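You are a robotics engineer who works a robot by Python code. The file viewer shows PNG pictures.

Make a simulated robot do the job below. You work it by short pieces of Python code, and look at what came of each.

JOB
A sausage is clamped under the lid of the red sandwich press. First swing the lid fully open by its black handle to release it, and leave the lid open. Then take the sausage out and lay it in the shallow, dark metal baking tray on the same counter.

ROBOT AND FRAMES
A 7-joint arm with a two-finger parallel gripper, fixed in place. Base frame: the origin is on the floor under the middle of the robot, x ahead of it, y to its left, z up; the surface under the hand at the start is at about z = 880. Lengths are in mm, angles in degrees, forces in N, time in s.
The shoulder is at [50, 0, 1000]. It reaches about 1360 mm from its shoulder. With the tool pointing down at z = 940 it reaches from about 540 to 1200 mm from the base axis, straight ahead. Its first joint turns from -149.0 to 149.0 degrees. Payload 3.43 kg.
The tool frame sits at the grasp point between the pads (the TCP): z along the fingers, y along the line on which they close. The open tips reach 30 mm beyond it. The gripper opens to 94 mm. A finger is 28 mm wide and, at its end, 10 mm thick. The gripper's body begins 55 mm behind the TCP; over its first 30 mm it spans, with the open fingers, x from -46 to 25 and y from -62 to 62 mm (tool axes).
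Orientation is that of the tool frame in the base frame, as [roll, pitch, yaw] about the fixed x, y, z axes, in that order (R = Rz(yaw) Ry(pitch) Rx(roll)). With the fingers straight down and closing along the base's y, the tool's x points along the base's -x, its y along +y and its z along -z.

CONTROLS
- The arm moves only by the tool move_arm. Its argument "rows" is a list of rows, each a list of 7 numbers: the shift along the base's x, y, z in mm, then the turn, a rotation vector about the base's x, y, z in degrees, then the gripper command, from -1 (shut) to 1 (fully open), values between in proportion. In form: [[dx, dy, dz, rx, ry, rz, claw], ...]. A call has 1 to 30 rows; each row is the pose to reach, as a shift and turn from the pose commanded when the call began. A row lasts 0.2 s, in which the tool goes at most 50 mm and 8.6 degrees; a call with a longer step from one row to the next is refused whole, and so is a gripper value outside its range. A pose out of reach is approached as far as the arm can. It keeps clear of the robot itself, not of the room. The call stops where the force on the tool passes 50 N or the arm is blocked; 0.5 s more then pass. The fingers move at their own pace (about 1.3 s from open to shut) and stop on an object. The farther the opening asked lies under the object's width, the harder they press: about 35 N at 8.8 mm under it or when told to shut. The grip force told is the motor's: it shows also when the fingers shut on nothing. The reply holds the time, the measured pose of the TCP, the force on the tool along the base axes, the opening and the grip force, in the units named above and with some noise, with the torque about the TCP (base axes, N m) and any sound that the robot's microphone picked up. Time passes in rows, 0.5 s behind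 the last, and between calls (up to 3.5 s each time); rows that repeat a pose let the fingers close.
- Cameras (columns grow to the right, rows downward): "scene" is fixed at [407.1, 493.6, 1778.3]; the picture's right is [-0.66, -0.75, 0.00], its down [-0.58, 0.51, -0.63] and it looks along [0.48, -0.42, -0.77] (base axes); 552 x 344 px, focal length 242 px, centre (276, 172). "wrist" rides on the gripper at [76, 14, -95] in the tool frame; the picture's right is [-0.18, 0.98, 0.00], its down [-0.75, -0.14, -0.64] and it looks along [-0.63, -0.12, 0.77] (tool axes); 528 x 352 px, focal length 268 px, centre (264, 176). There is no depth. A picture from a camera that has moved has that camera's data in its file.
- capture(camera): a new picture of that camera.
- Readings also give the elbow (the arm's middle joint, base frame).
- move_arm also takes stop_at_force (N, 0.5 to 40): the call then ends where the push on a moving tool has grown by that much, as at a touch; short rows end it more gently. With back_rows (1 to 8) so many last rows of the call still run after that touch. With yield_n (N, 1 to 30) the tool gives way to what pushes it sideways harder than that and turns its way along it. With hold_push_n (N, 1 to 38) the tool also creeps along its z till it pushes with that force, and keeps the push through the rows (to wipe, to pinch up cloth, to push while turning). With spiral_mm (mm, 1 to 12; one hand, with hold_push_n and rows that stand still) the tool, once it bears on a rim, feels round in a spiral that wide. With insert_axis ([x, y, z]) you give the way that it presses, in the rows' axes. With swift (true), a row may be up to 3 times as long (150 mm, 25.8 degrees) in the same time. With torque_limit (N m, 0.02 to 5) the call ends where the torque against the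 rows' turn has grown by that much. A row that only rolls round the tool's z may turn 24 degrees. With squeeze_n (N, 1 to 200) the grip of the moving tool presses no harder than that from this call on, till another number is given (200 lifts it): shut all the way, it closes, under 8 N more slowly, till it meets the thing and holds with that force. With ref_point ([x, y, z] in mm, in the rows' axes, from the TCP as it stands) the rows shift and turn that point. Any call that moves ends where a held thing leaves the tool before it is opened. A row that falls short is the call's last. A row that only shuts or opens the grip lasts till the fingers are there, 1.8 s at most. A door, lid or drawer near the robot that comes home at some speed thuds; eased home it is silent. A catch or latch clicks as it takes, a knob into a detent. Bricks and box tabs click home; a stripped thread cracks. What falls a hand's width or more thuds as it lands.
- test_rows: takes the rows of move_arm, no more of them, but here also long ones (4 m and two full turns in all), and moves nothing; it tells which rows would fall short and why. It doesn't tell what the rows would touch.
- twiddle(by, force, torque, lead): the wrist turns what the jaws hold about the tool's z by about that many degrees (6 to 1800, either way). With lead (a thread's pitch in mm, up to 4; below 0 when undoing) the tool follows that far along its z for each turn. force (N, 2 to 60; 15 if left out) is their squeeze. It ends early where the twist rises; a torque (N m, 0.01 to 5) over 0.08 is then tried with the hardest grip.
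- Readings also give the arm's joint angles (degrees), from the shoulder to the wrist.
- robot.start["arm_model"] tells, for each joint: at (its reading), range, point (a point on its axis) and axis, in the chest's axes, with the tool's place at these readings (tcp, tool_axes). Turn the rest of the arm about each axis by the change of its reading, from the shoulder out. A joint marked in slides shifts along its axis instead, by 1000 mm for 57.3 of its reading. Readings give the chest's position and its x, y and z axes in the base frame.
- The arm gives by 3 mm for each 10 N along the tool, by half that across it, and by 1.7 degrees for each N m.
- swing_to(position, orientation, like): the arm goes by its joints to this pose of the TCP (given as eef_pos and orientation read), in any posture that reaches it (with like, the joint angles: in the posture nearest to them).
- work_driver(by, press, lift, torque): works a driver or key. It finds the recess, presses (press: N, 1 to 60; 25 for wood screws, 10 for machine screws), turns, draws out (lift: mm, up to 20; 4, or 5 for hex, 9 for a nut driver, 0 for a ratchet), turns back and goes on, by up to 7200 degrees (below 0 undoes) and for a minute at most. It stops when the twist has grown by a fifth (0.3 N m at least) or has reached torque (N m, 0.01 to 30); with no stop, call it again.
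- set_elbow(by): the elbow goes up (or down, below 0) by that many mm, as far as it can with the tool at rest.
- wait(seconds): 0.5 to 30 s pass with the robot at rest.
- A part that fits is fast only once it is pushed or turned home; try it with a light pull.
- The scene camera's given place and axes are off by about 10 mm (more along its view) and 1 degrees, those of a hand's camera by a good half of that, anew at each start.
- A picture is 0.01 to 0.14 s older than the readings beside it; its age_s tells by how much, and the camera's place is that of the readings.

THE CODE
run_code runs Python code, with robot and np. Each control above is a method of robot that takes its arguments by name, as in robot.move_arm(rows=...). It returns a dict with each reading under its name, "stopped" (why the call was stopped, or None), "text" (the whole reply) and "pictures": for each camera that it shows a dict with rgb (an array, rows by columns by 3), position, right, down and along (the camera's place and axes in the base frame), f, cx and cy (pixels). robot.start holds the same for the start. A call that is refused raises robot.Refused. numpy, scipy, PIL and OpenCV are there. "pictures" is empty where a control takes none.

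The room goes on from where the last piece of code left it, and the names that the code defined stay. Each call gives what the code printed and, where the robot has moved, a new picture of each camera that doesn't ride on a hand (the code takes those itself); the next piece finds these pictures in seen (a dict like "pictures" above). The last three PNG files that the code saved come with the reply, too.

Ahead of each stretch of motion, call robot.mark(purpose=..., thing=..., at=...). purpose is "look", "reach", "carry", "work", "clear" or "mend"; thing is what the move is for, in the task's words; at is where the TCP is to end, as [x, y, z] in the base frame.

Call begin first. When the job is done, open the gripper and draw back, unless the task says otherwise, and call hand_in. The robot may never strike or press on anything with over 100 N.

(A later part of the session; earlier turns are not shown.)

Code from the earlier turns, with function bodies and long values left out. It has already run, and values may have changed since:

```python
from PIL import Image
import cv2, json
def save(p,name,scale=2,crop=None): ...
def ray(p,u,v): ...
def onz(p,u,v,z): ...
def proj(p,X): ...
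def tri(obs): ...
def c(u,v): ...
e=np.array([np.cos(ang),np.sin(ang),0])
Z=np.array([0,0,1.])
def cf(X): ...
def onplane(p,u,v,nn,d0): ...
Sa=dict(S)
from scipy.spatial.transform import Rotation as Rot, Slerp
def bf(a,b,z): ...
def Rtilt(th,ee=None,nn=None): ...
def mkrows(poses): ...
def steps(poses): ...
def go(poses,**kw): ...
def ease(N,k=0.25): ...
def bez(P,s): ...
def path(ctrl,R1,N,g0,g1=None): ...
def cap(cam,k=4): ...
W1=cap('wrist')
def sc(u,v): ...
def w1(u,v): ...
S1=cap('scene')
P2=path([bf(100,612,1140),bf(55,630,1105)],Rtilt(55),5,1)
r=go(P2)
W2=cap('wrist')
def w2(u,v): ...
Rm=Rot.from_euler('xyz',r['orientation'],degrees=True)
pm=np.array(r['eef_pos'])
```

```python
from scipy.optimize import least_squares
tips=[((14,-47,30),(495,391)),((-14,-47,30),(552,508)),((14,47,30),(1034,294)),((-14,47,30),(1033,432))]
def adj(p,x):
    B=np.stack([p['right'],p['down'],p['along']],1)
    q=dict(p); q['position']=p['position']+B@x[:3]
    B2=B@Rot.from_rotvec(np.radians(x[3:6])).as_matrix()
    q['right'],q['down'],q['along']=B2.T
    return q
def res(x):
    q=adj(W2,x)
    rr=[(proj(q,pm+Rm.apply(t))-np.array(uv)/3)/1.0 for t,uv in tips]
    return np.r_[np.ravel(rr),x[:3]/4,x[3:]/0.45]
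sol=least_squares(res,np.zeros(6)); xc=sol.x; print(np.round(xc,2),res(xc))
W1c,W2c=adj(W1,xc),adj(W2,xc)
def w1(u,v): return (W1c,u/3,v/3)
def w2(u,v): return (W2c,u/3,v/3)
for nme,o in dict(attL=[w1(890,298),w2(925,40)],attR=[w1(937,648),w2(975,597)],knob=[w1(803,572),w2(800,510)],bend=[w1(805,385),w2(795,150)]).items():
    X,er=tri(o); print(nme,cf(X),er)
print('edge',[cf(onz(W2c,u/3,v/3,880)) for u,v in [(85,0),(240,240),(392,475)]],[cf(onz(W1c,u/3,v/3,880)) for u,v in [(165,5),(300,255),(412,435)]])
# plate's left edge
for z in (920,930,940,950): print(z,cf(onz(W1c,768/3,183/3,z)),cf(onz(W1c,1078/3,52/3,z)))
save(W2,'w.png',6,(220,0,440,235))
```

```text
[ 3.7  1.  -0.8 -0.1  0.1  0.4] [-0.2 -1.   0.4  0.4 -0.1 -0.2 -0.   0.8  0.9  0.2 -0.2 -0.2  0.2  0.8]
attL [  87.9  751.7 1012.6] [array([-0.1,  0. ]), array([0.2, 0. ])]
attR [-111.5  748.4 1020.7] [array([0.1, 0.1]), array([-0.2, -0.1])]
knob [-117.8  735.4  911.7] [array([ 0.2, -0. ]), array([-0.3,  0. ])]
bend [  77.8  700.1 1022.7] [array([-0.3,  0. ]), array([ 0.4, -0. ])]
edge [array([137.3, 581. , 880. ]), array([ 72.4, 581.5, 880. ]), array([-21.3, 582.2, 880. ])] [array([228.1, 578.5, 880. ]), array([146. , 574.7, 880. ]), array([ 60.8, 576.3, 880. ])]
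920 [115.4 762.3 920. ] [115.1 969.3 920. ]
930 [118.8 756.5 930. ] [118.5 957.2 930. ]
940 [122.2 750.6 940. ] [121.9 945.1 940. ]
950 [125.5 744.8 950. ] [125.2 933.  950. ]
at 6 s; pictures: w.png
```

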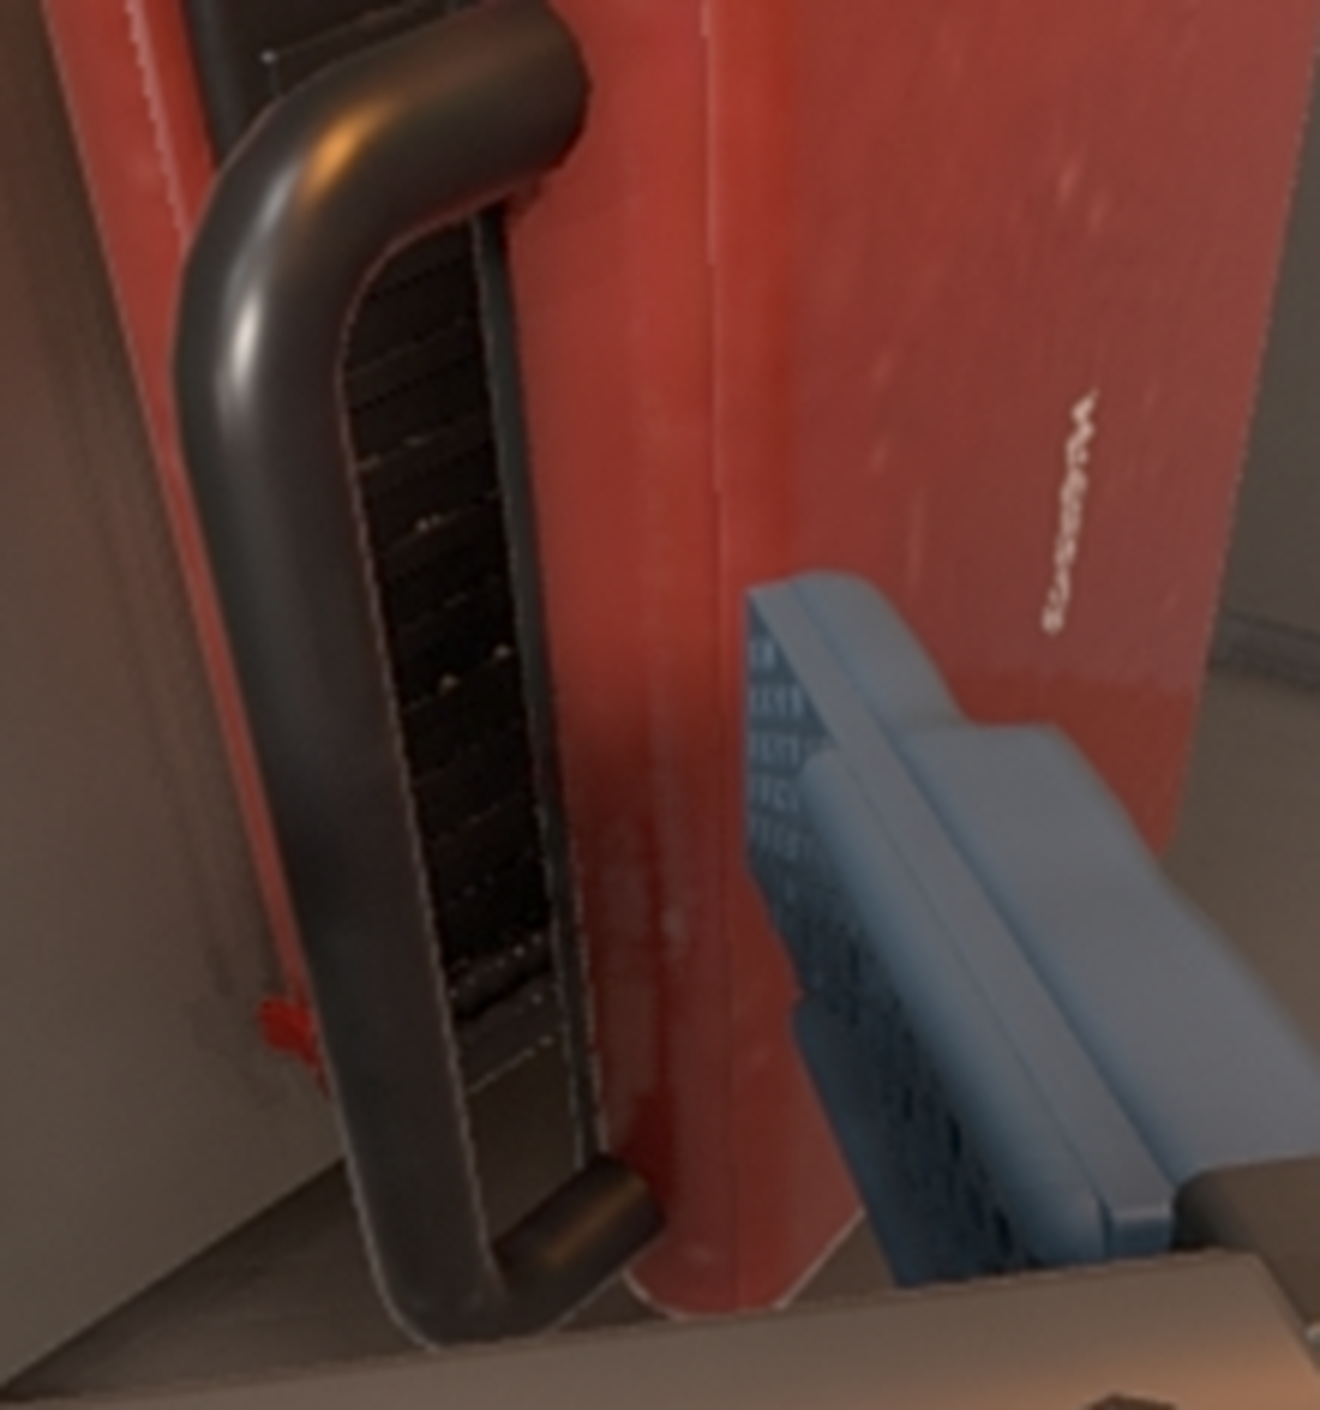

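```python
def z6(L): return [(220+u/6,v/6) for u,v in L]
def z10(L): return [(375+u/10,110+v/10) for u,v in L]
H={'1':z6([(232,870),(270,1020),(320,1210),(355,1345),(335,800),(370,980),(410,1190),(440,1340),(420,558),(330,610),(265,680),(232,770),(480,652),(400,697),(345,745),(460,1333),(530,1278)]),
   '2':z6([(178,420),(205,560),(262,790),(333,1070),(378,1280),(345,400),(375,580),(410,770),(460,1080),(490,1250),(300,85),(400,25),(230,160),(185,270),(510,192),(420,230),(365,275),(520,1220),(590,1165),(560,1315),(650,1245),(430,1345)]),
   's':z10([(700,558),(860,550),(912,510),(358,450),(395,430),(400,510),(835,465),(880,445)])}
Ld={'1':z6([(1108,110),(1090,330),(1070,520),(1050,700),(1080,50),(1020,35),(970,50),(860,115),(650,242),(470,345),(430,385),(417,440),(448,700),(485,950),(533,1260),(848,1185),(750,1305)]),
    '2':z6([(1318,20),(1260,400),(1200,720),(1175,830),(860,1215),(790,1295),(700,1318),(640,1290),(505,230),(547,600),(600,1100)]),
    's':z10([(250,138),(500,148),(700,160),(770,195),(900,335),(958,410),(450,440),(700,460),(140,190),(200,305),(260,410),(160,145),(920,465)])}
Bs={'1':z6([(200,270),(450,165),(720,52),(780,38),(825,70),(97,350),(130,490),(215,800),(125,302)]),
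    '2':z6([(45,10),(130,390),(200,670),(280,990)]),
    's':z10([(92,290),(130,440),(185,580),(300,605),(600,628),(822,595),(110,262)])}
def frame(psi,phi):
    ee=Rot.from_rotvec(Z*np.radians(psi)).apply(e); nn=np.cross(ee,Z)
    ph=np.radians(phi); back=np.cos(ph)*nn-np.sin(ph)*Z; up=np.sin(ph)*nn+np.cos(ph)*Z
    return ee,back,up
def hline(x):
    a0,b0,z0,psi,phi,hw,rb,rt=x[:8]; ee,bk,up=frame(psi,phi); C=bf(a0,b0,z0)
    t=np.linspace(0,np.pi/2,12)
    half=[(hw-rb+rb*np.sin(k),rb-rb*np.cos(k)) for k in t]+[(hw,70)]
    pts=[(-u,v) for u,v in half[::-1]]+half
    return np.array([C+u*ee+v*bk for u,v in pts])
def raysegs(o,d,A,B):
    Pm=np.eye(3)-np.outer(d,d); A=(A-o)@Pm; B=(B-o)@Pm; D=B-A
    t=np.clip(-(A*D).sum(1)/((D*D).sum(1)+1e-9),0,1); return np.linalg.norm(A+t[:,None]*D,axis=1).min()
from scipy.spatial import ConvexHull
def boxd(o,d,V):
    u=np.cross(d,Z);u/=np.linalg.norm(u);v=np.cross(d,u)
    Q=np.stack([(V-o)@u,(V-o)@v],1); h=ConvexHull(Q); m=h.equations[:,2].max()
    if m<0: return m
    A=Q[h.simplices[:,0]];D=Q[h.simplices[:,1]]-A
    t=np.clip(-(A*D).sum(1)/(D*D).sum(1),0,1); return np.linalg.norm(A+t[:,None]*D,axis=1).min()
def lidV(x):
    a0,b0,z0,psi,phi=x[:5]; gap,dep,wid,lo,hi,rr=x[8:14]; ee,bk,up=frame(psi,phi); C=bf(a0,b0,z0)
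    return np.array([C+s*(wid/2-rr)*ee+t*bk+h*up for s in(-1,1) for t in (gap+rr,gap+dep-rr) for h in (lo+rr,hi-rr)])
def baseV(x):
    a0,b0,z0,psi,phi=x[:5]; gap,dep,wid=x[8:11]; bb,zl,zh,rr=x[14:18]; ee,bk,up=frame(psi,0); C=bf(a0,b0,0)
    return np.array([C+s*(wid/2-rr)*ee+t*bk+h*Z for s in(-1,1) for t in (bb+rr,bb+dep-rr) for h in (zl+rr,zh-rr)])
def cams(x): return {'1':adj(W1c,x[24:30]),'2':W2c,'s':adj(Sa,x[18:24])}
x0=np.r_[-12,695,1020,0,8,100,25,10, 55,230,290,-20,30,15, 45,886,925,12, np.zeros(12)]
def res(x):
    cs=cams(x); out=[]; hl=hline(x); LV=lidV(x); BV=baseV(x)
    for k,p in cs.items():
        sig={'1':0.7,'2':0.5,'s':3.5}[k]
        for u,v in H[k]: o,d=ray(p,u,v); out.append((raysegs(o,d,hl[:-1],hl[1:])-x[7])/sig)
        for u,v in Ld[k]: o,d=ray(p,u,v); out.append((boxd(o,d,LV)-x[13])/sig/1.4)
        for u,v in Bs[k]: o,d=ray(p,u,v); out.append((boxd(o,d,BV)-x[17])/sig/1.4)
    return np.r_[out,x[18:21]/[10,10,15],x[21:24]/1,x[24:27]/0.7,x[27:30]/0.15,(x[15]-886)/4,(x[16]-925)/15,(x[17]-12)/4]
sol=least_squares(res,x0,loss='soft_l1'); xm=sol.x
print(dict(zip('a0 b0 z0 psi phi hw rb rt gap dep wid lo hi rr bb zl zh rrb'.split(),np.round(xm,1))),xm[18:])
print(np.round(np.sqrt(np.diag(np.linalg.inv(sol.jac.T@sol.jac))),1)); print(np.round(res(xm),1))
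ee,bk,up=frame(xm[3],xm[4]); C=bf(*xm[:3])
for h in (xm[11],xm[12]): print('lid back',cf(C+(xm[8]+xm[9])*bk+h*up),'front',cf(C+xm[8]*bk+h*up))
```

```text
{'a0': np.float64(-19.1), 'b0': np.float64(698.7), 'z0': np.float64(1019.4), 'psi': np.float64(1.0), 'phi': np.float64(9.7), 'hw': np.float64(106.2), 'rb': np.float64(26.2), 'rt': np.float64(10.5), 'gap': np.float64(54.6), 'dep': np.float64(225.2), 'wid': np.float64(301.8), 'lo': np.float64(-15.5), 'hi': np.float64(31.5), 'rr': np.float64(22.0), 'bb': np.float64(44.1), 'zl': np.float64(889.5), 'zh': np.float64(929.9), 'rrb': np.float64(16.5)} [ 1.  -7.1  0.   0.6  0.  -0.9  0.3 -0.3  0.1  0.2 -0.  -0.1]
[ 1.8  1.4  2.2  0.2  0.5  1.2  1.4  0.2  1.4  4.2  3.9  1.2  1.3  2.5
  2.1  4.2  5.4  3.   8.7 11.1 11.3  0.5  0.4  0.6  0.6  0.7  0.7  0.1
  0.1  0.2]
[-0.2  0.2  0.4  0.7 -0.6  1.1 -0.2 -0.8 -0.8  0.8 -0.2 -0.9  1.6 -1.1
 -2.8  0.5 -3.8 -1.2 -0.1  0.5  0.9  0.   0.5  0.3  0.1 -0.7 -0.2  0.7
  0.1  0.9  0.9  0.3 -0.6  1.2 -0.4 -0.3 -0.2  0.8  0.1 -0.4 -1.3 -2.1
 -0.2 -0.2  0.7  0.2 -1.   0.9 -0.   0.3  1.   0.2  0.1 -0.6  1.1  0.3
  0.5  2.4  0.4 -1.4  0.5 -3.8 -3.7  3.1 -3.3 -3.3  0.2  0.5 -0.9  0.4
  0.3 -0.5 -0.   0.2 -0.9 -2.  -1.7  1.2  1.5  2.1  1.8 -0.4 -1.2 -0.6
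 -0.6  0.3 -0.9 -0.  -0.1  0.3  0.2  0.3  0.2  0.3 -0.2  0.3  0.   0.
 -0.1  0.1  0.4 -0.1  0.2 -0.6 -0.   0.4 -0.7 -0.   0.1 -0.7  0.   0.6
  0.  -0.9  0.5 -0.4  0.1  1.1 -0.2 -1.   0.9  0.3  1.1]
lid back [-14.4 972.  957.2] front [-18.2 750.  995. ]
lid back [ -14.3  979.9 1003.5] front [ -18.1  757.9 1041.3]
at 6 s; pictures: none, as the robot has not moved
```

```python
ee,nn,_=frame(xm[3],0)
G=C+19*ee
def Rt(th): return Rtilt(th,ee,nn)
zt=Rt(45).apply([0,0,1])
g46=2*46/94-1
P3=path([G-zt*85+5*ee,G-zt*55,G],Rt(45),11,1)
P3=[(p,R,g46) for p,R,g in P3]
print(steps(P3),[cf(p) for p,R,g in P3])
t=robot.test_rows(rows=mkrows(P3))['text']; print(t)
if 'every row' in t:
    robot.mark(purpose='reach',thing='black handle of the sandwich press',at=list(map(float,G)))
    r=go(P3)
    W3=adj(cap('wrist'),xc)
    def over(p,pts,name,scale=3,col=(0,255,0)):
        im=np.array(Image.fromarray(p['rgb']).resize((p['rgb'].shape[1]*scale,p['rgb'].shape[0]*scale),Image.LANCZOS))
        for X in pts:
            if (X-p['position'])@p['along']>5:
                u,v=proj(p,X)*scale; cv2.circle(im,(int(u),int(v)),3,col,-1)
        Image.fromarray(im).save(name)
    over(W3,list(hline(xm))+[C+k*ee for k in range(-80,81,10)],'w.png')
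```

```text
(np.float64(15.636467413167496), np.float64(1.1097621024611113)) [array([  49.6,  631. , 1102.2]), array([  39.3,  633.3, 1096.5]), array([  27.2,  637.5, 1088.3]), array([  17.8,  642.8, 1080.1]), array([  10.7,  649.1, 1071.6]), array([   5.8,  656.6, 1062.8]), array([   2.5,  665.1, 1053.3]), array([   0.7,  674.9, 1043.1]), array([  -0.1,  685.9, 1032. ]), array([  -0.2,  694.2, 1023.6]), array([  -0.1,  698.4, 1019.4])]
every row is in reach
t: 9.1
eef_pos: [484.1, -502.7, 1018.9]
orientation: [135.0, -0.2, 44.8]
ft_force: [0.1, -0.5, 0.1]
ft_torque: [0.01, 0.02, 0.0]
opening: 46.0
gripper_force: 0.0
joint angles: [50.2, 107.0, 1.4, 1.4, 4.2, -62.3, 84.6]
elbow: [327.0, -330.9, 1131.7]
joints allow a turn about the tool's z of: [80.0, -250.0]
chest position: [0.1, 0.4, 1000.5]
chest axes: [[1.0, 0.0, 0.0], [0.0, 1.0, 0.0], [0.0, 0.0, 1.0]]
counter frame [   0.2  697.9 1018.9]
at 9 s; pictures: scene, w.png
```

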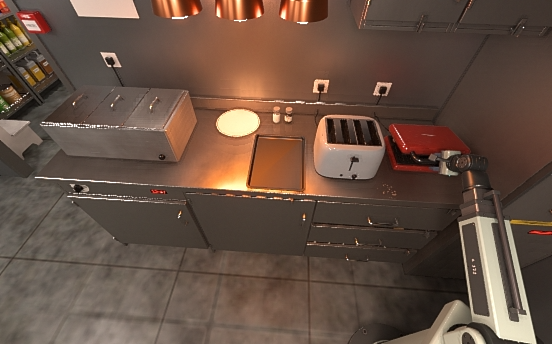

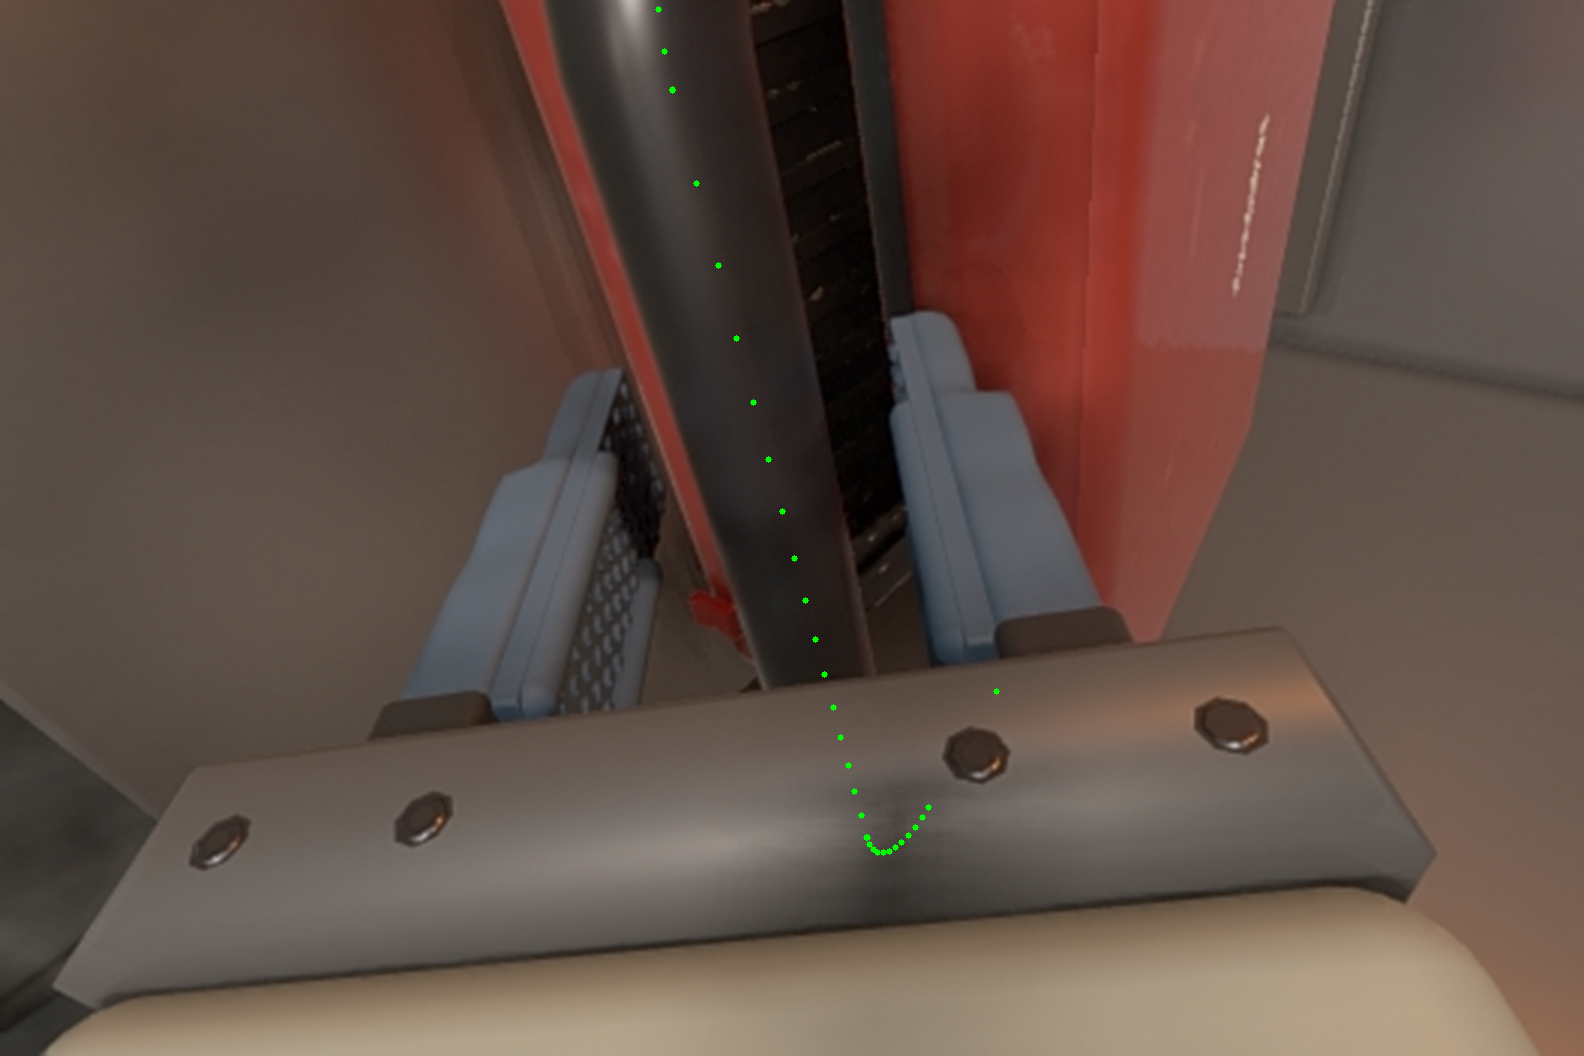

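```python
hb,hz=970.,948.
def pf(X): X=np.array(X); return np.array([X@ee,X@nn,X[2]])
Hn=G+nn*(hb-698.4)+Z*(hz-G[2])
def polar(X,Hn): d=np.array(X)-Hn; return np.hypot(d@nn,d[2]),np.degrees(np.arctan2(d[2],-(d@nn)))
def arcp(Hn,rad,al): al=np.radians(al); return Hn+rad*(-np.cos(al)*nn+np.sin(al)*Z)
rad,al0=polar(G,Hn); print(rad,al0)
robot.mark(purpose='work',thing='lid of the sandwich press, by its black handle',at=list(map(float,arcp(Hn,rad,115))))
r=go([(G,Rt(45),-1)],squeeze_n=15)
log=[r]
if 15<r['opening']<25:
    P4=[(arcp(Hn,rad,al0+30*s),Rt(45-3*s),-1) for s in ease(12)]
    print(steps(P4))
    r=go(P4); log.append(r)
    W4=adj(cap('wrist'),xc); pm=np.array(r['eef_pos'])
    over(W4,[pm+k*ee for k in range(-80,61,10)]+[Hn+k*ee for k in range(-170,131,20)],'w.png')
    S4=cap('scene'); save(S4,'s.png',7,(360,70,510,200))
```

```text
280.83670261967313 14.735563500006018
t: 10.6
eef_pos: [485.4, -501.5, 1020.3]
orientation: [135.0, 0.0, 45.1]
ft_force: [-0.1, 0.3, 0.4]
mean force: [0.08, -0.21, 0.22]
ft_torque: [-0.05, 0.07, 0.12]
opening: 26.9
gripper_force: 13.6
joint angles: [50.3, 107.0, 1.4, 1.4, 4.2, -62.3, 84.4]
elbow: [327.0, -330.9, 1131.7]
joints allow a turn about the tool's z of: [80.0, -250.0]
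chest position: [0.1, 0.4, 1000.5]
chest axes: [[1.0, 0.0, 0.0], [0.0, 1.0, 0.0], [0.0, 0.0, 1.0]]
counter frame [   2.   697.9 1020.3]
at 11 s; pictures: scene
```

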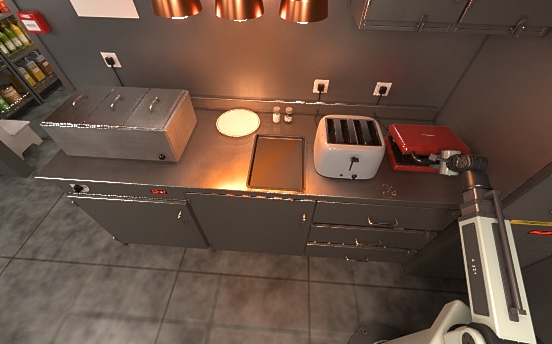

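```python
W3b=adj(cap('wrist'),xc); save(W3b,'w.png',6,(160,60,380,260))
```

```text
at 11 s; pictures: w.png
```

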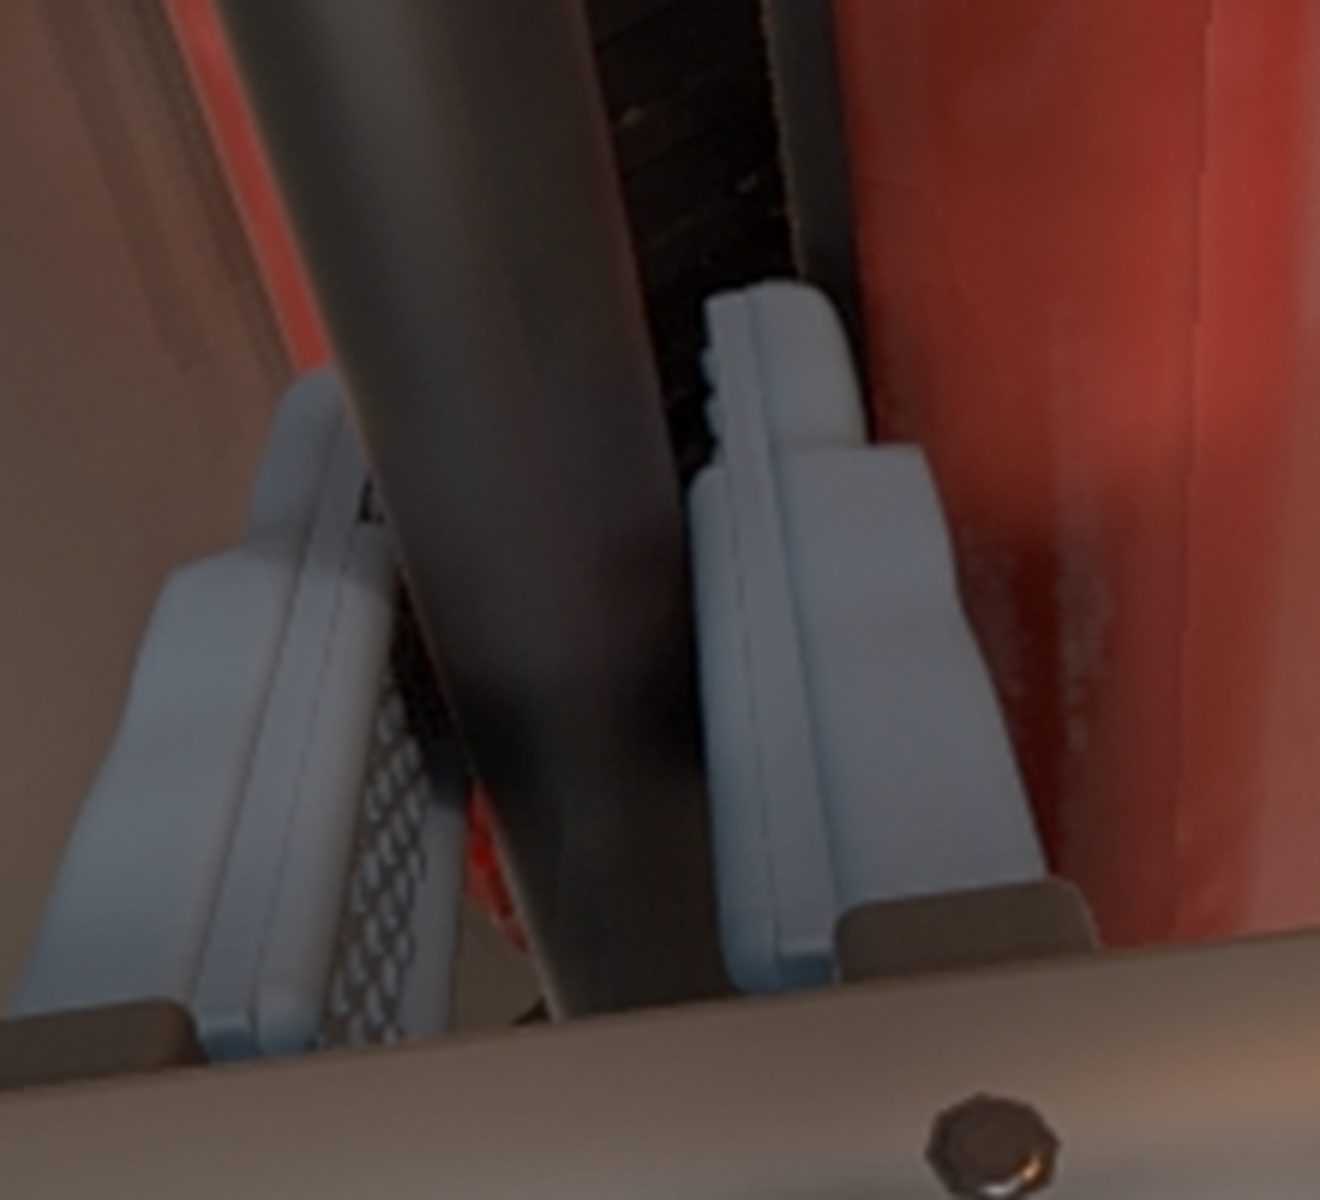

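```python
P4=[(arcp(Hn,rad,al0+30*s),Rt(45-3*s),-1) for s in ease(12)]
print(steps(P4))
r=go(P4); log.append(r)
W4=adj(cap('wrist'),xc); pm=np.array(r['eef_pos'])
over(W4,[pm+k*ee for k in range(-80,61,10)]+[Hn+k*ee for k in range(-170,131,20)],'w.png')
S4=cap('scene'); save(S4,'s.png',7,(360,70,510,200))
```

```text
(np.float64(14.851375345427684), np.float64(0.3030303030303082))
t: 13.4
eef_pos: [532.4, -550.4, 1147.2]
orientation: [132.3, -0.1, 45.1]
ft_force: [-7.0, 8.3, 4.6]
ft_torque: [0.08, 0.12, 0.03]
opening: 24.5
gripper_force: 12.8
joint angles: [49.8, 115.7, 4.3, 4.3, 4.0, -68.1, 85.3]
elbow: [369.3, -377.9, 1240.4]
joints allow a turn about the tool's z of: [80.0, -250.0]
chest position: [-0.2, 0.8, 1000.5]
chest axes: [[1.0, 0.0, 0.0004], [0.0, 1.0, -0.0004], [-0.0004, 0.0004, 1.0]]
counter frame [   2.   765.8 1147.2]
at 13 s; pictures: scene, w.png, s.png
```

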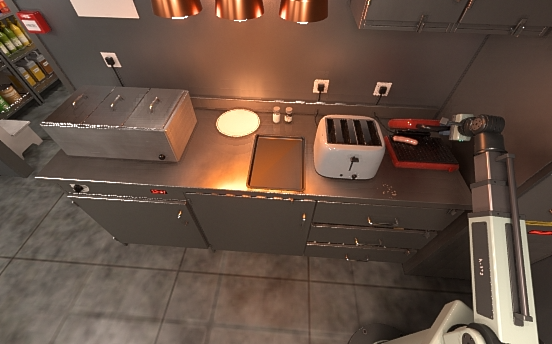

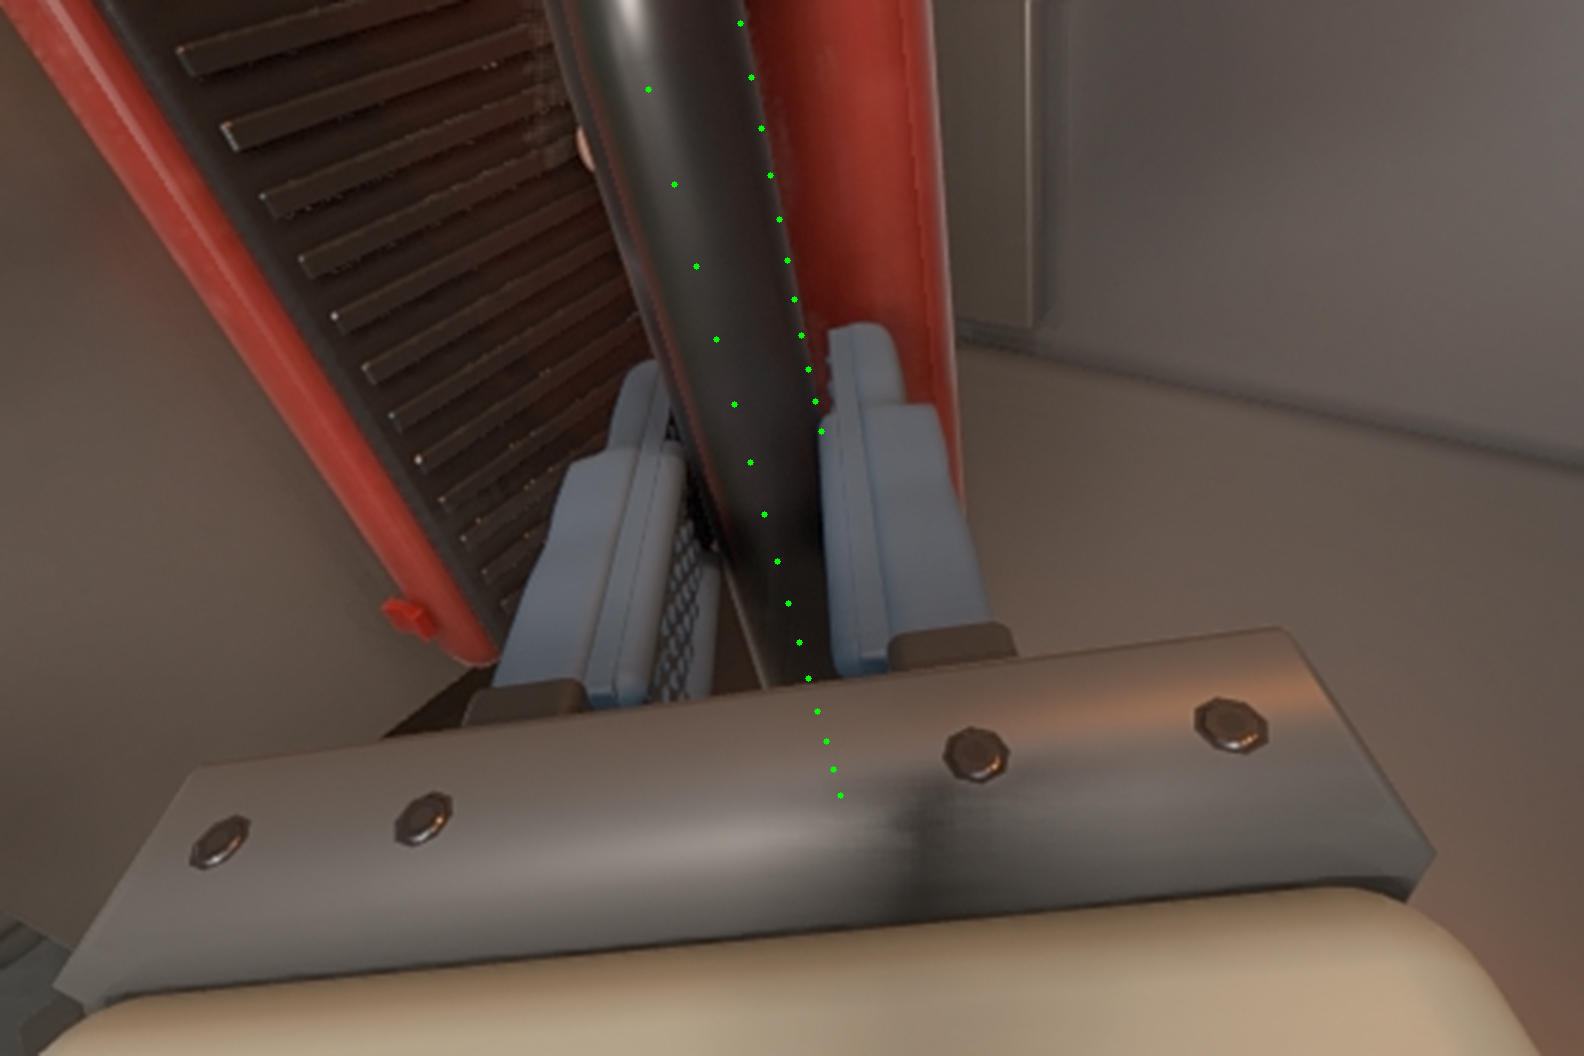

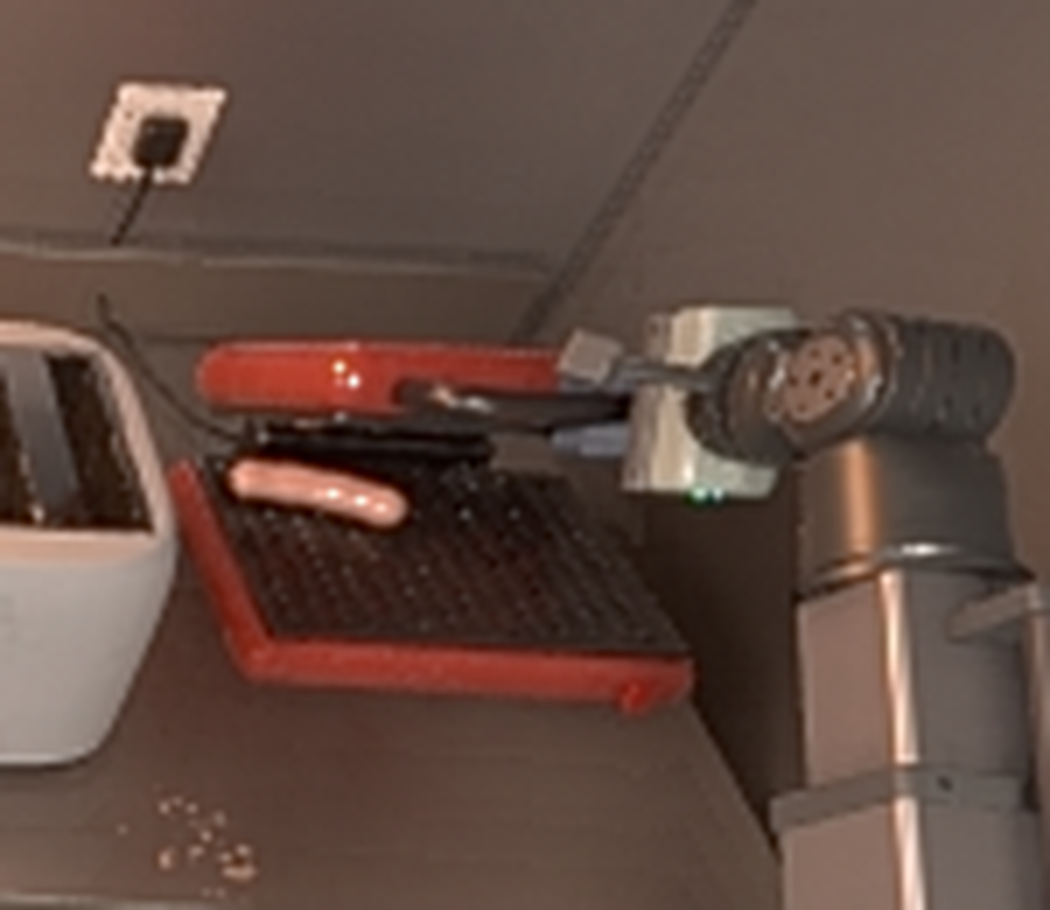

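```python
def brt(p,g=0.6):
    q=dict(p); q['rgb']=np.clip(255*(p['rgb']/255.)**g,0,255).astype(np.uint8); return q
W4b=adj(cap('wrist',10),xc); S4=cap('scene',12)
save(brt(W4b),'w.png',6,(160,0,360,235)); save(brt(S4),'s.png',12,(375,105,475,180)); save(brt(W3b),'w3.png',6,(160,0,360,235))
Sc=adj(S4,xm[18:24])
for z in (930,940,950,960): print(z,[cf(onz(Sc,360+u/7,70+v/7,z)) for u,v in [(255,437),(490,452),(230,478),(405,510)]])
```

```text
930 [array([ 73.1, 985.3, 930. ]), array([-102.7,  986.2,  930. ]), array([102.6, 935.5, 930. ]), array([-19.2, 913.1, 930. ])]
940 [array([ 79.7, 973. , 940. ]), array([-94. , 973.8, 940. ]), array([108.8, 923.8, 940. ]), array([-11.5, 901.6, 940. ])]
950 [array([ 86.3, 960.6, 950. ]), array([-85.4, 961.5, 950. ]), array([115., 912., 950.]), array([ -3.8, 890.1, 950. ])]
960 [array([ 92.9, 948.3, 960. ]), array([-76.7, 949.1, 960. ]), array([121.3, 900.2, 960. ]), array([  3.8, 878.5, 960. ])]
at 13 s; pictures: w.png, s.png, w3.png
```

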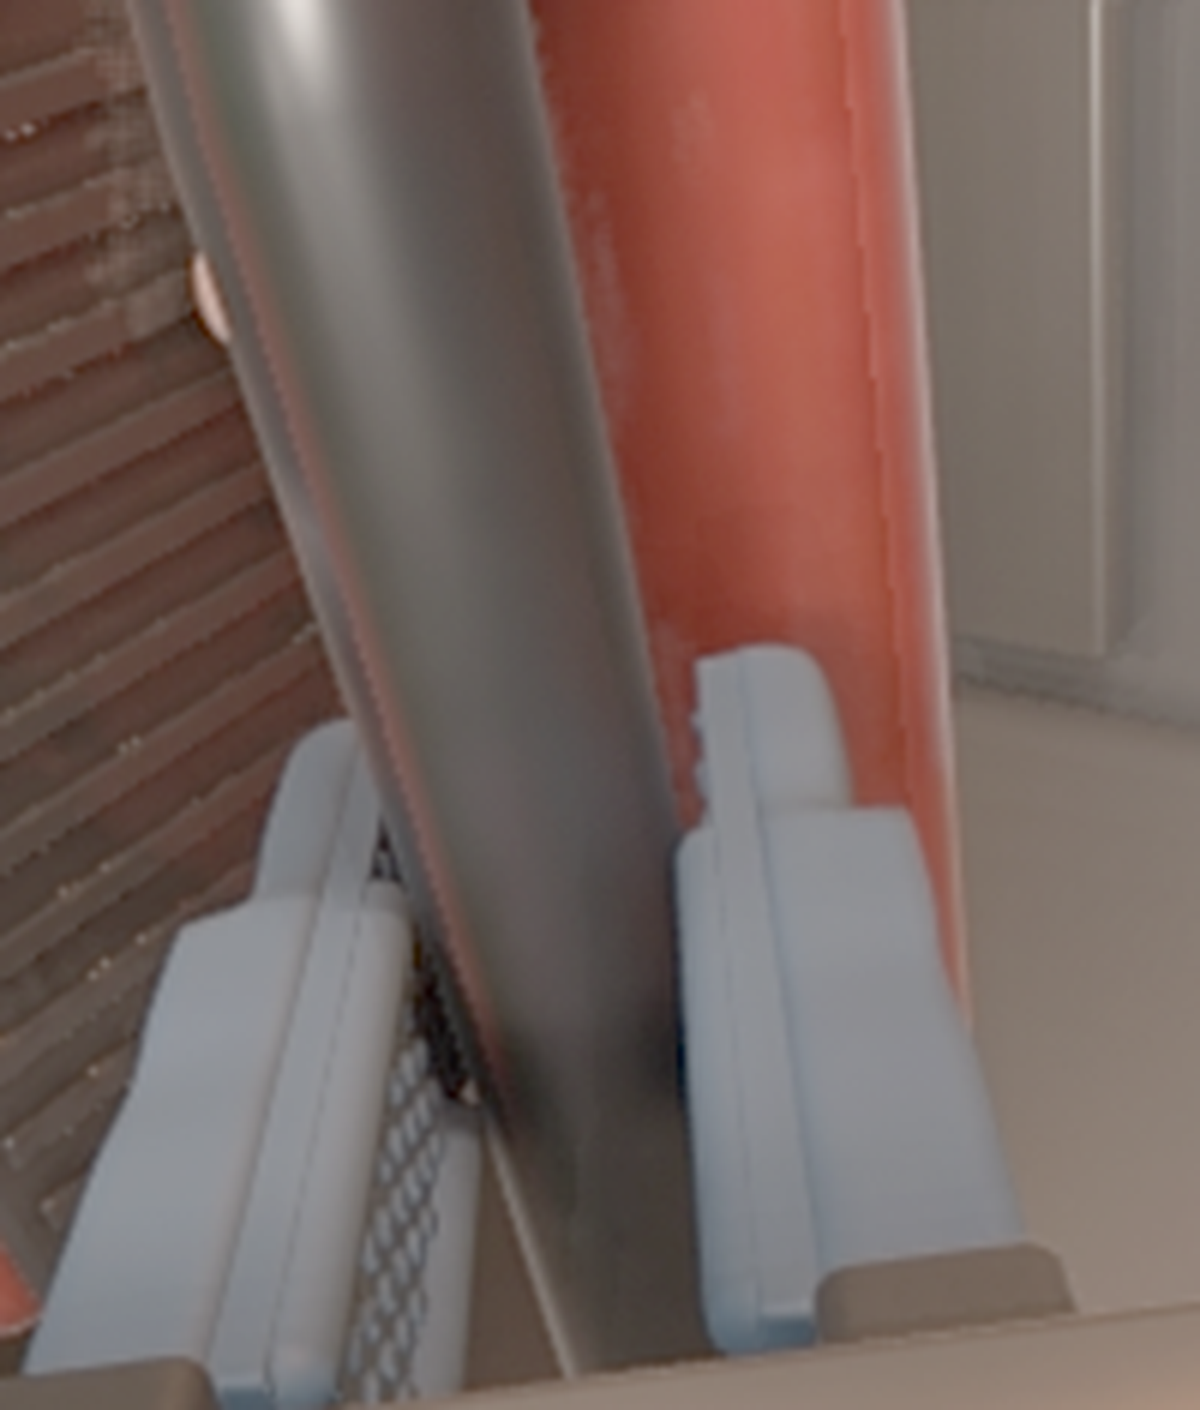

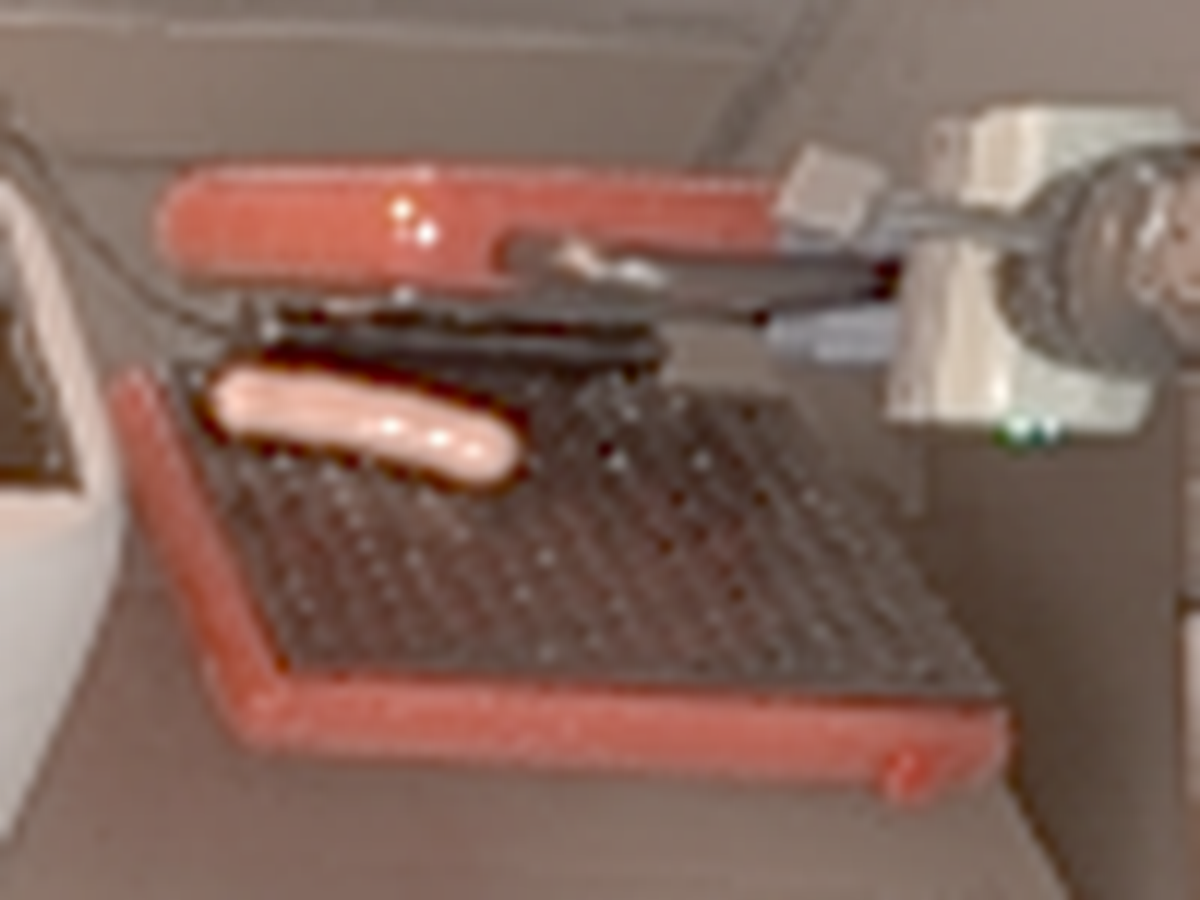

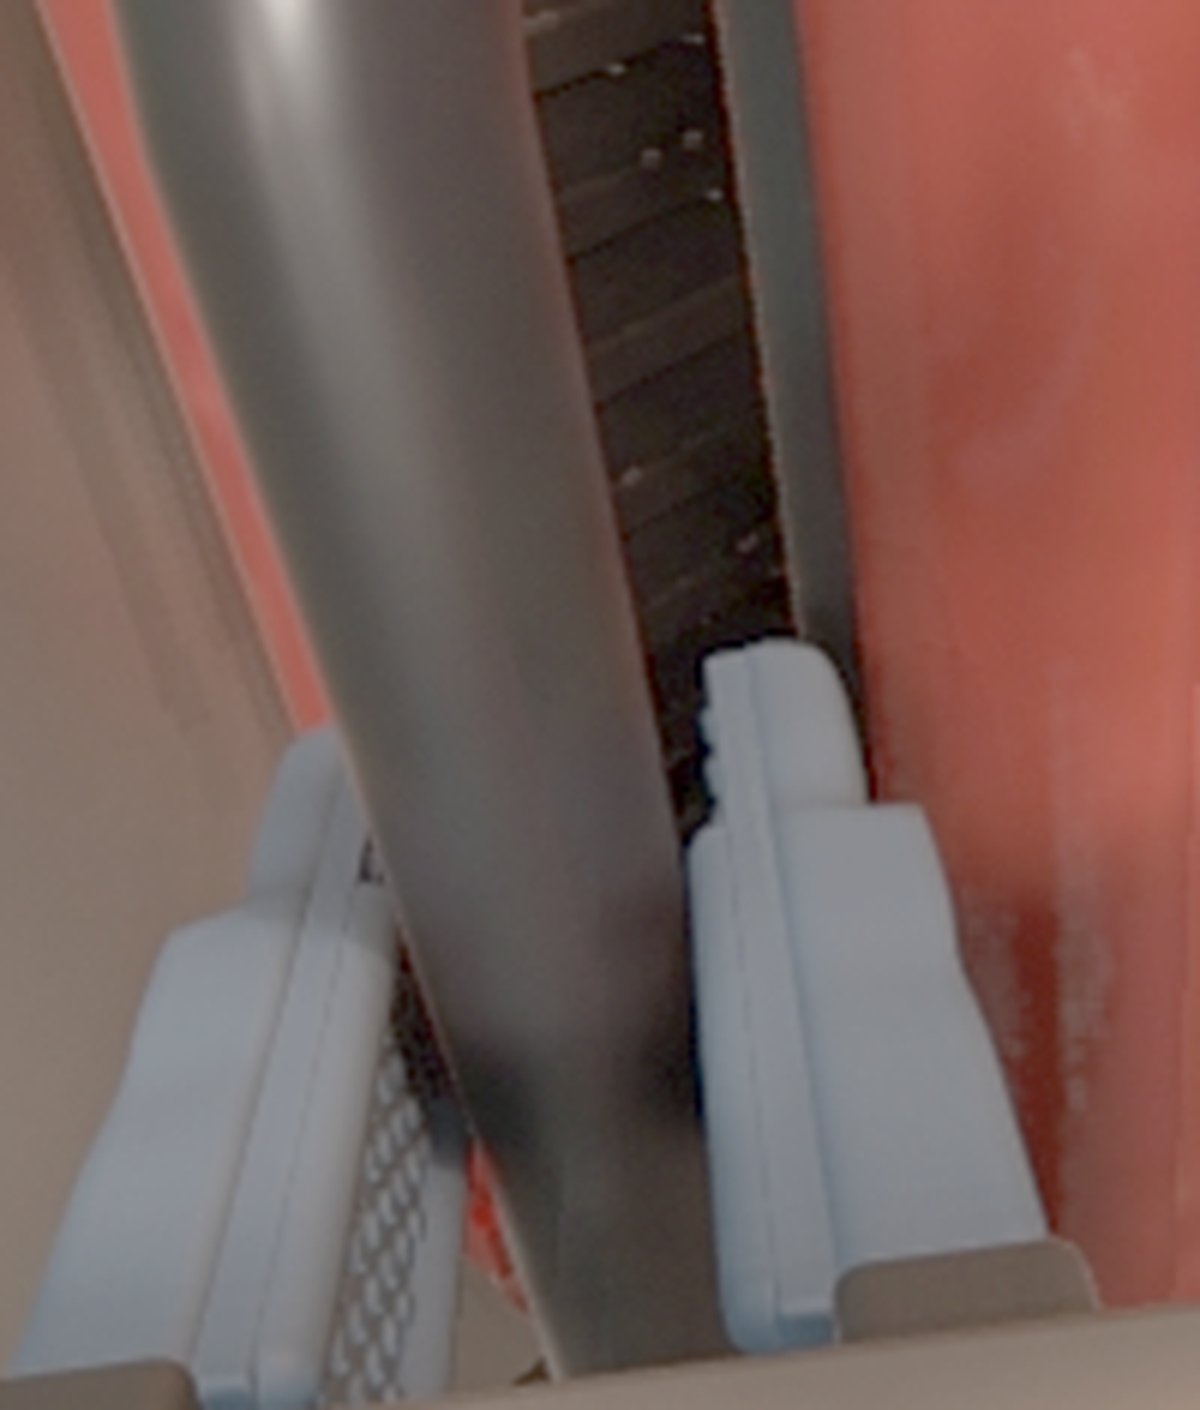

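```python
def y6(L): return [(160+u/6,v/6) for u,v in L]
def z12(L): return [(375+u/12,105+v/12) for u,v in L]
def f3(L): return [(u/3,v/3) for u,v in L]
H['3']=y6([(160,190),(235,420),(330,700),(450,1050),(560,1370),(535,100),(590,370),(655,700)])
Ld['3']=y6([(800,30),(835,400),(870,780)])
H['3a']=f3([(575,130),(670,420),(760,680),(755,60),(810,350),(872,660)])
Ld['3a']=f3([(1330,20),(1290,230),(1255,410),(1200,545),(1162,632),(888,20),(912,290)])
H['4']=y6([(215,190),(290,440),(375,710),(470,1000),(565,1360),(540,60),(595,370),(655,690)])
Ld['4']=y6([(905,20),(930,400),(955,760),(970,1010)])
Bs['4']=f3([(5,28),(180,280),(380,575),(470,665)])
Ld['s4']=z12([(230,165),(420,166),(700,176),(158,225),(220,283),(420,291)])
H['s4']=z12([(500,250),(540,232),(700,255),(700,303)])
Bs['s4']=z12([(108,400),(170,590),(240,745),(400,755),(800,785),(1008,740)])
def moved(x,P):
    ee_,nn_,_=frame(x[3],0); Hh=bf(x[0],x[30],x[31])
    # keep the hinge parallel to the bar
    Rr=Rot.from_rotvec(np.cross(-nn_,Z)*np.radians(x[32]))
    return Hh+Rr.apply(P-Hh)
def cams(x): return {'1':adj(W1c,x[24:30]),'2':W2c,'s':adj(Sa,x[18:24]),'s4':adj(Sa,x[18:24]),'3':adj(W3b,x[33:39]),'3a':adj(W3,x[39:45]),'4':adj(W4b,x[45:51])}
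def res(x,show=False):
    cs=cams(x); out=[]; hl0=hline(x); LV0=lidV(x); BV=baseV(x)
    for k,p in cs.items():
        sig={'1':0.7,'2':0.5,'s':3.5,'s4':3.5,'3':0.25,'3a':0.3,'4':0.25}[k]
        hl,LV=(moved(x,hl0),moved(x,LV0)) if '4' in k else (hl0,LV0)
        a=[(raysegs(*ray(p,u,v),hl[:-1],hl[1:])-x[7]) for u,v in H.get(k,[])]
        b=[(boxd(*ray(p,u,v),LV)-x[13]) for u,v in Ld.get(k,[])]
        c_=[(boxd(*ray(p,u,v),BV)-x[17]) for u,v in Bs.get(k,[])]
        if show: print(k,np.array(a),np.array(b),np.array(c_))
        out+=list(np.array(a)/sig)+list(np.array(b)/max(sig*1.4,0.7))+list(np.array(c_)/max(sig*1.4,1))
    pr=[np.r_[x[i:i+3]/0.7,x[i+3:i+6]/0.15] for i in (24,33,39,45)]
    return np.r_[out,x[18:21]/[10,10,15],x[21:24]/1,np.ravel(pr),(x[15]-886)/4,(x[16]-925)/15,(x[17]-12)/4,(x[30]-975)/30,(x[31]-948)/30]
sol=least_squares(res,np.r_[xm,972,948,30,np.zeros(18)],loss='soft_l1',max_nfev=40); xm2=sol.x
print(dict(zip('a0 b0 z0 psi phi hw rb rt gap dep wid lo hi rr bb zl zh rrb'.split(),map(float,np.round(xm2,1)))),xm2[18:])
print(np.sqrt(np.diag(np.linalg.inv(sol.jac.T@sol.jac)))[30:33]); res(xm2,True)
print('bar now',cf(moved(xm2,bf(*xm2[:3])[None])[0]),'tcp',cf(r['eef_pos']))
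```

```text
{'a0': -20.7, 'b0': 699.9, 'z0': 1017.4, 'psi': 1.0, 'phi': 9.6, 'hw': 107.2, 'rb': 26.6, 'rt': 10.5, 'gap': 55.4, 'dep': 224.7, 'wid': 304.2, 'lo': -14.5, 'hi': 32.1, 'rr': 21.2, 'bb': 45.1, 'zl': 889.7, 'zh': 928.1, 'rrb': 14.1} [ -3.1  -6.6  -8.9   0.8  -0.1  -0.4   0.2  -0.5  -0.    0.2  -0.   -0.1
 995.9 912.8  25.9   0.2   0.1  -0.   -0.   -0.    0.1   0.6  -0.4   0.3
   0.1   0.1  -0.   -1.6  -0.   -0.2   0.1  -0.2  -0.5]
[6.4 5.7 0.6]
1 [-0.3  0.1  0.2  0.5 -0.1  1.   0.1 -0.4 -0.8  0.4 -0.3 -0.8  1.5 -0.5
 -1.7  0.4 -2.6] [-1.   0.2  0.8  1.1  0.1  0.7  0.3  0.1 -0.6 -0.1  0.8  0.4  1.4  1.5
  1.  -1.1  0.6] [-0.2 -0.1 -0.1  0.6 -0.7 -0.4 -0.5 -1.2 -0.2]
2 [-0.1  0.3  0.1 -0.5  0.4  0.2  0.4  0.7  0.3 -0.1 -0.2  0.7  0.2  0.3
  1.2  0.2 -0.6  0.1 -2.  -1.6  1.8 -1.5] [-2.2  0.3  0.5 -0.5 -0.  -0.1 -0.6  0.1  0.7 -0.1 -0.8] [-0.1  1.9  2.1  2.6]
s [ 7.   0.1 -4.6 -2.4 -1.9  0.9 -2.1 -1. ] [ 1.2  1.9  0.4  0.6 -0.5  0.9 -0.5  2.9 -0.2 -0.3 -0.5  1.5  3.6] [ 0.   1.9 -2.2  0.8  4.2 -5.1  0.3]
s4 [-5.7  2.2 -2.1 -2.6] [-3.7 -0.6  0.5  0.2  6.4 -2.3] [  2.4  -3.1 -10.  -12.7  -9.1   3.2]
3 [ 0.   0.   0.  -0.  -0.1 -0.2  0.   0. ] [-0.5 -0.2  0.3] []
3a [-0.1  0.4  0.2  0.1 -0.1  0.1] [-0.8 -0.2  0.4 -0.2  0.3 -1.4 -0.7] []
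4 [-0.2  0.  -0.  -0.4  1.3  0.1 -0.1 -0.1] [-0.1  0.   0.4  0.3] [-1.  -1.1  0.3  0.9]
bar now [ -19.4  775.2 1136.2] tcp [   2.   765.8 1147.2]
at 13 s; pictures: none, as the robot has not moved
```

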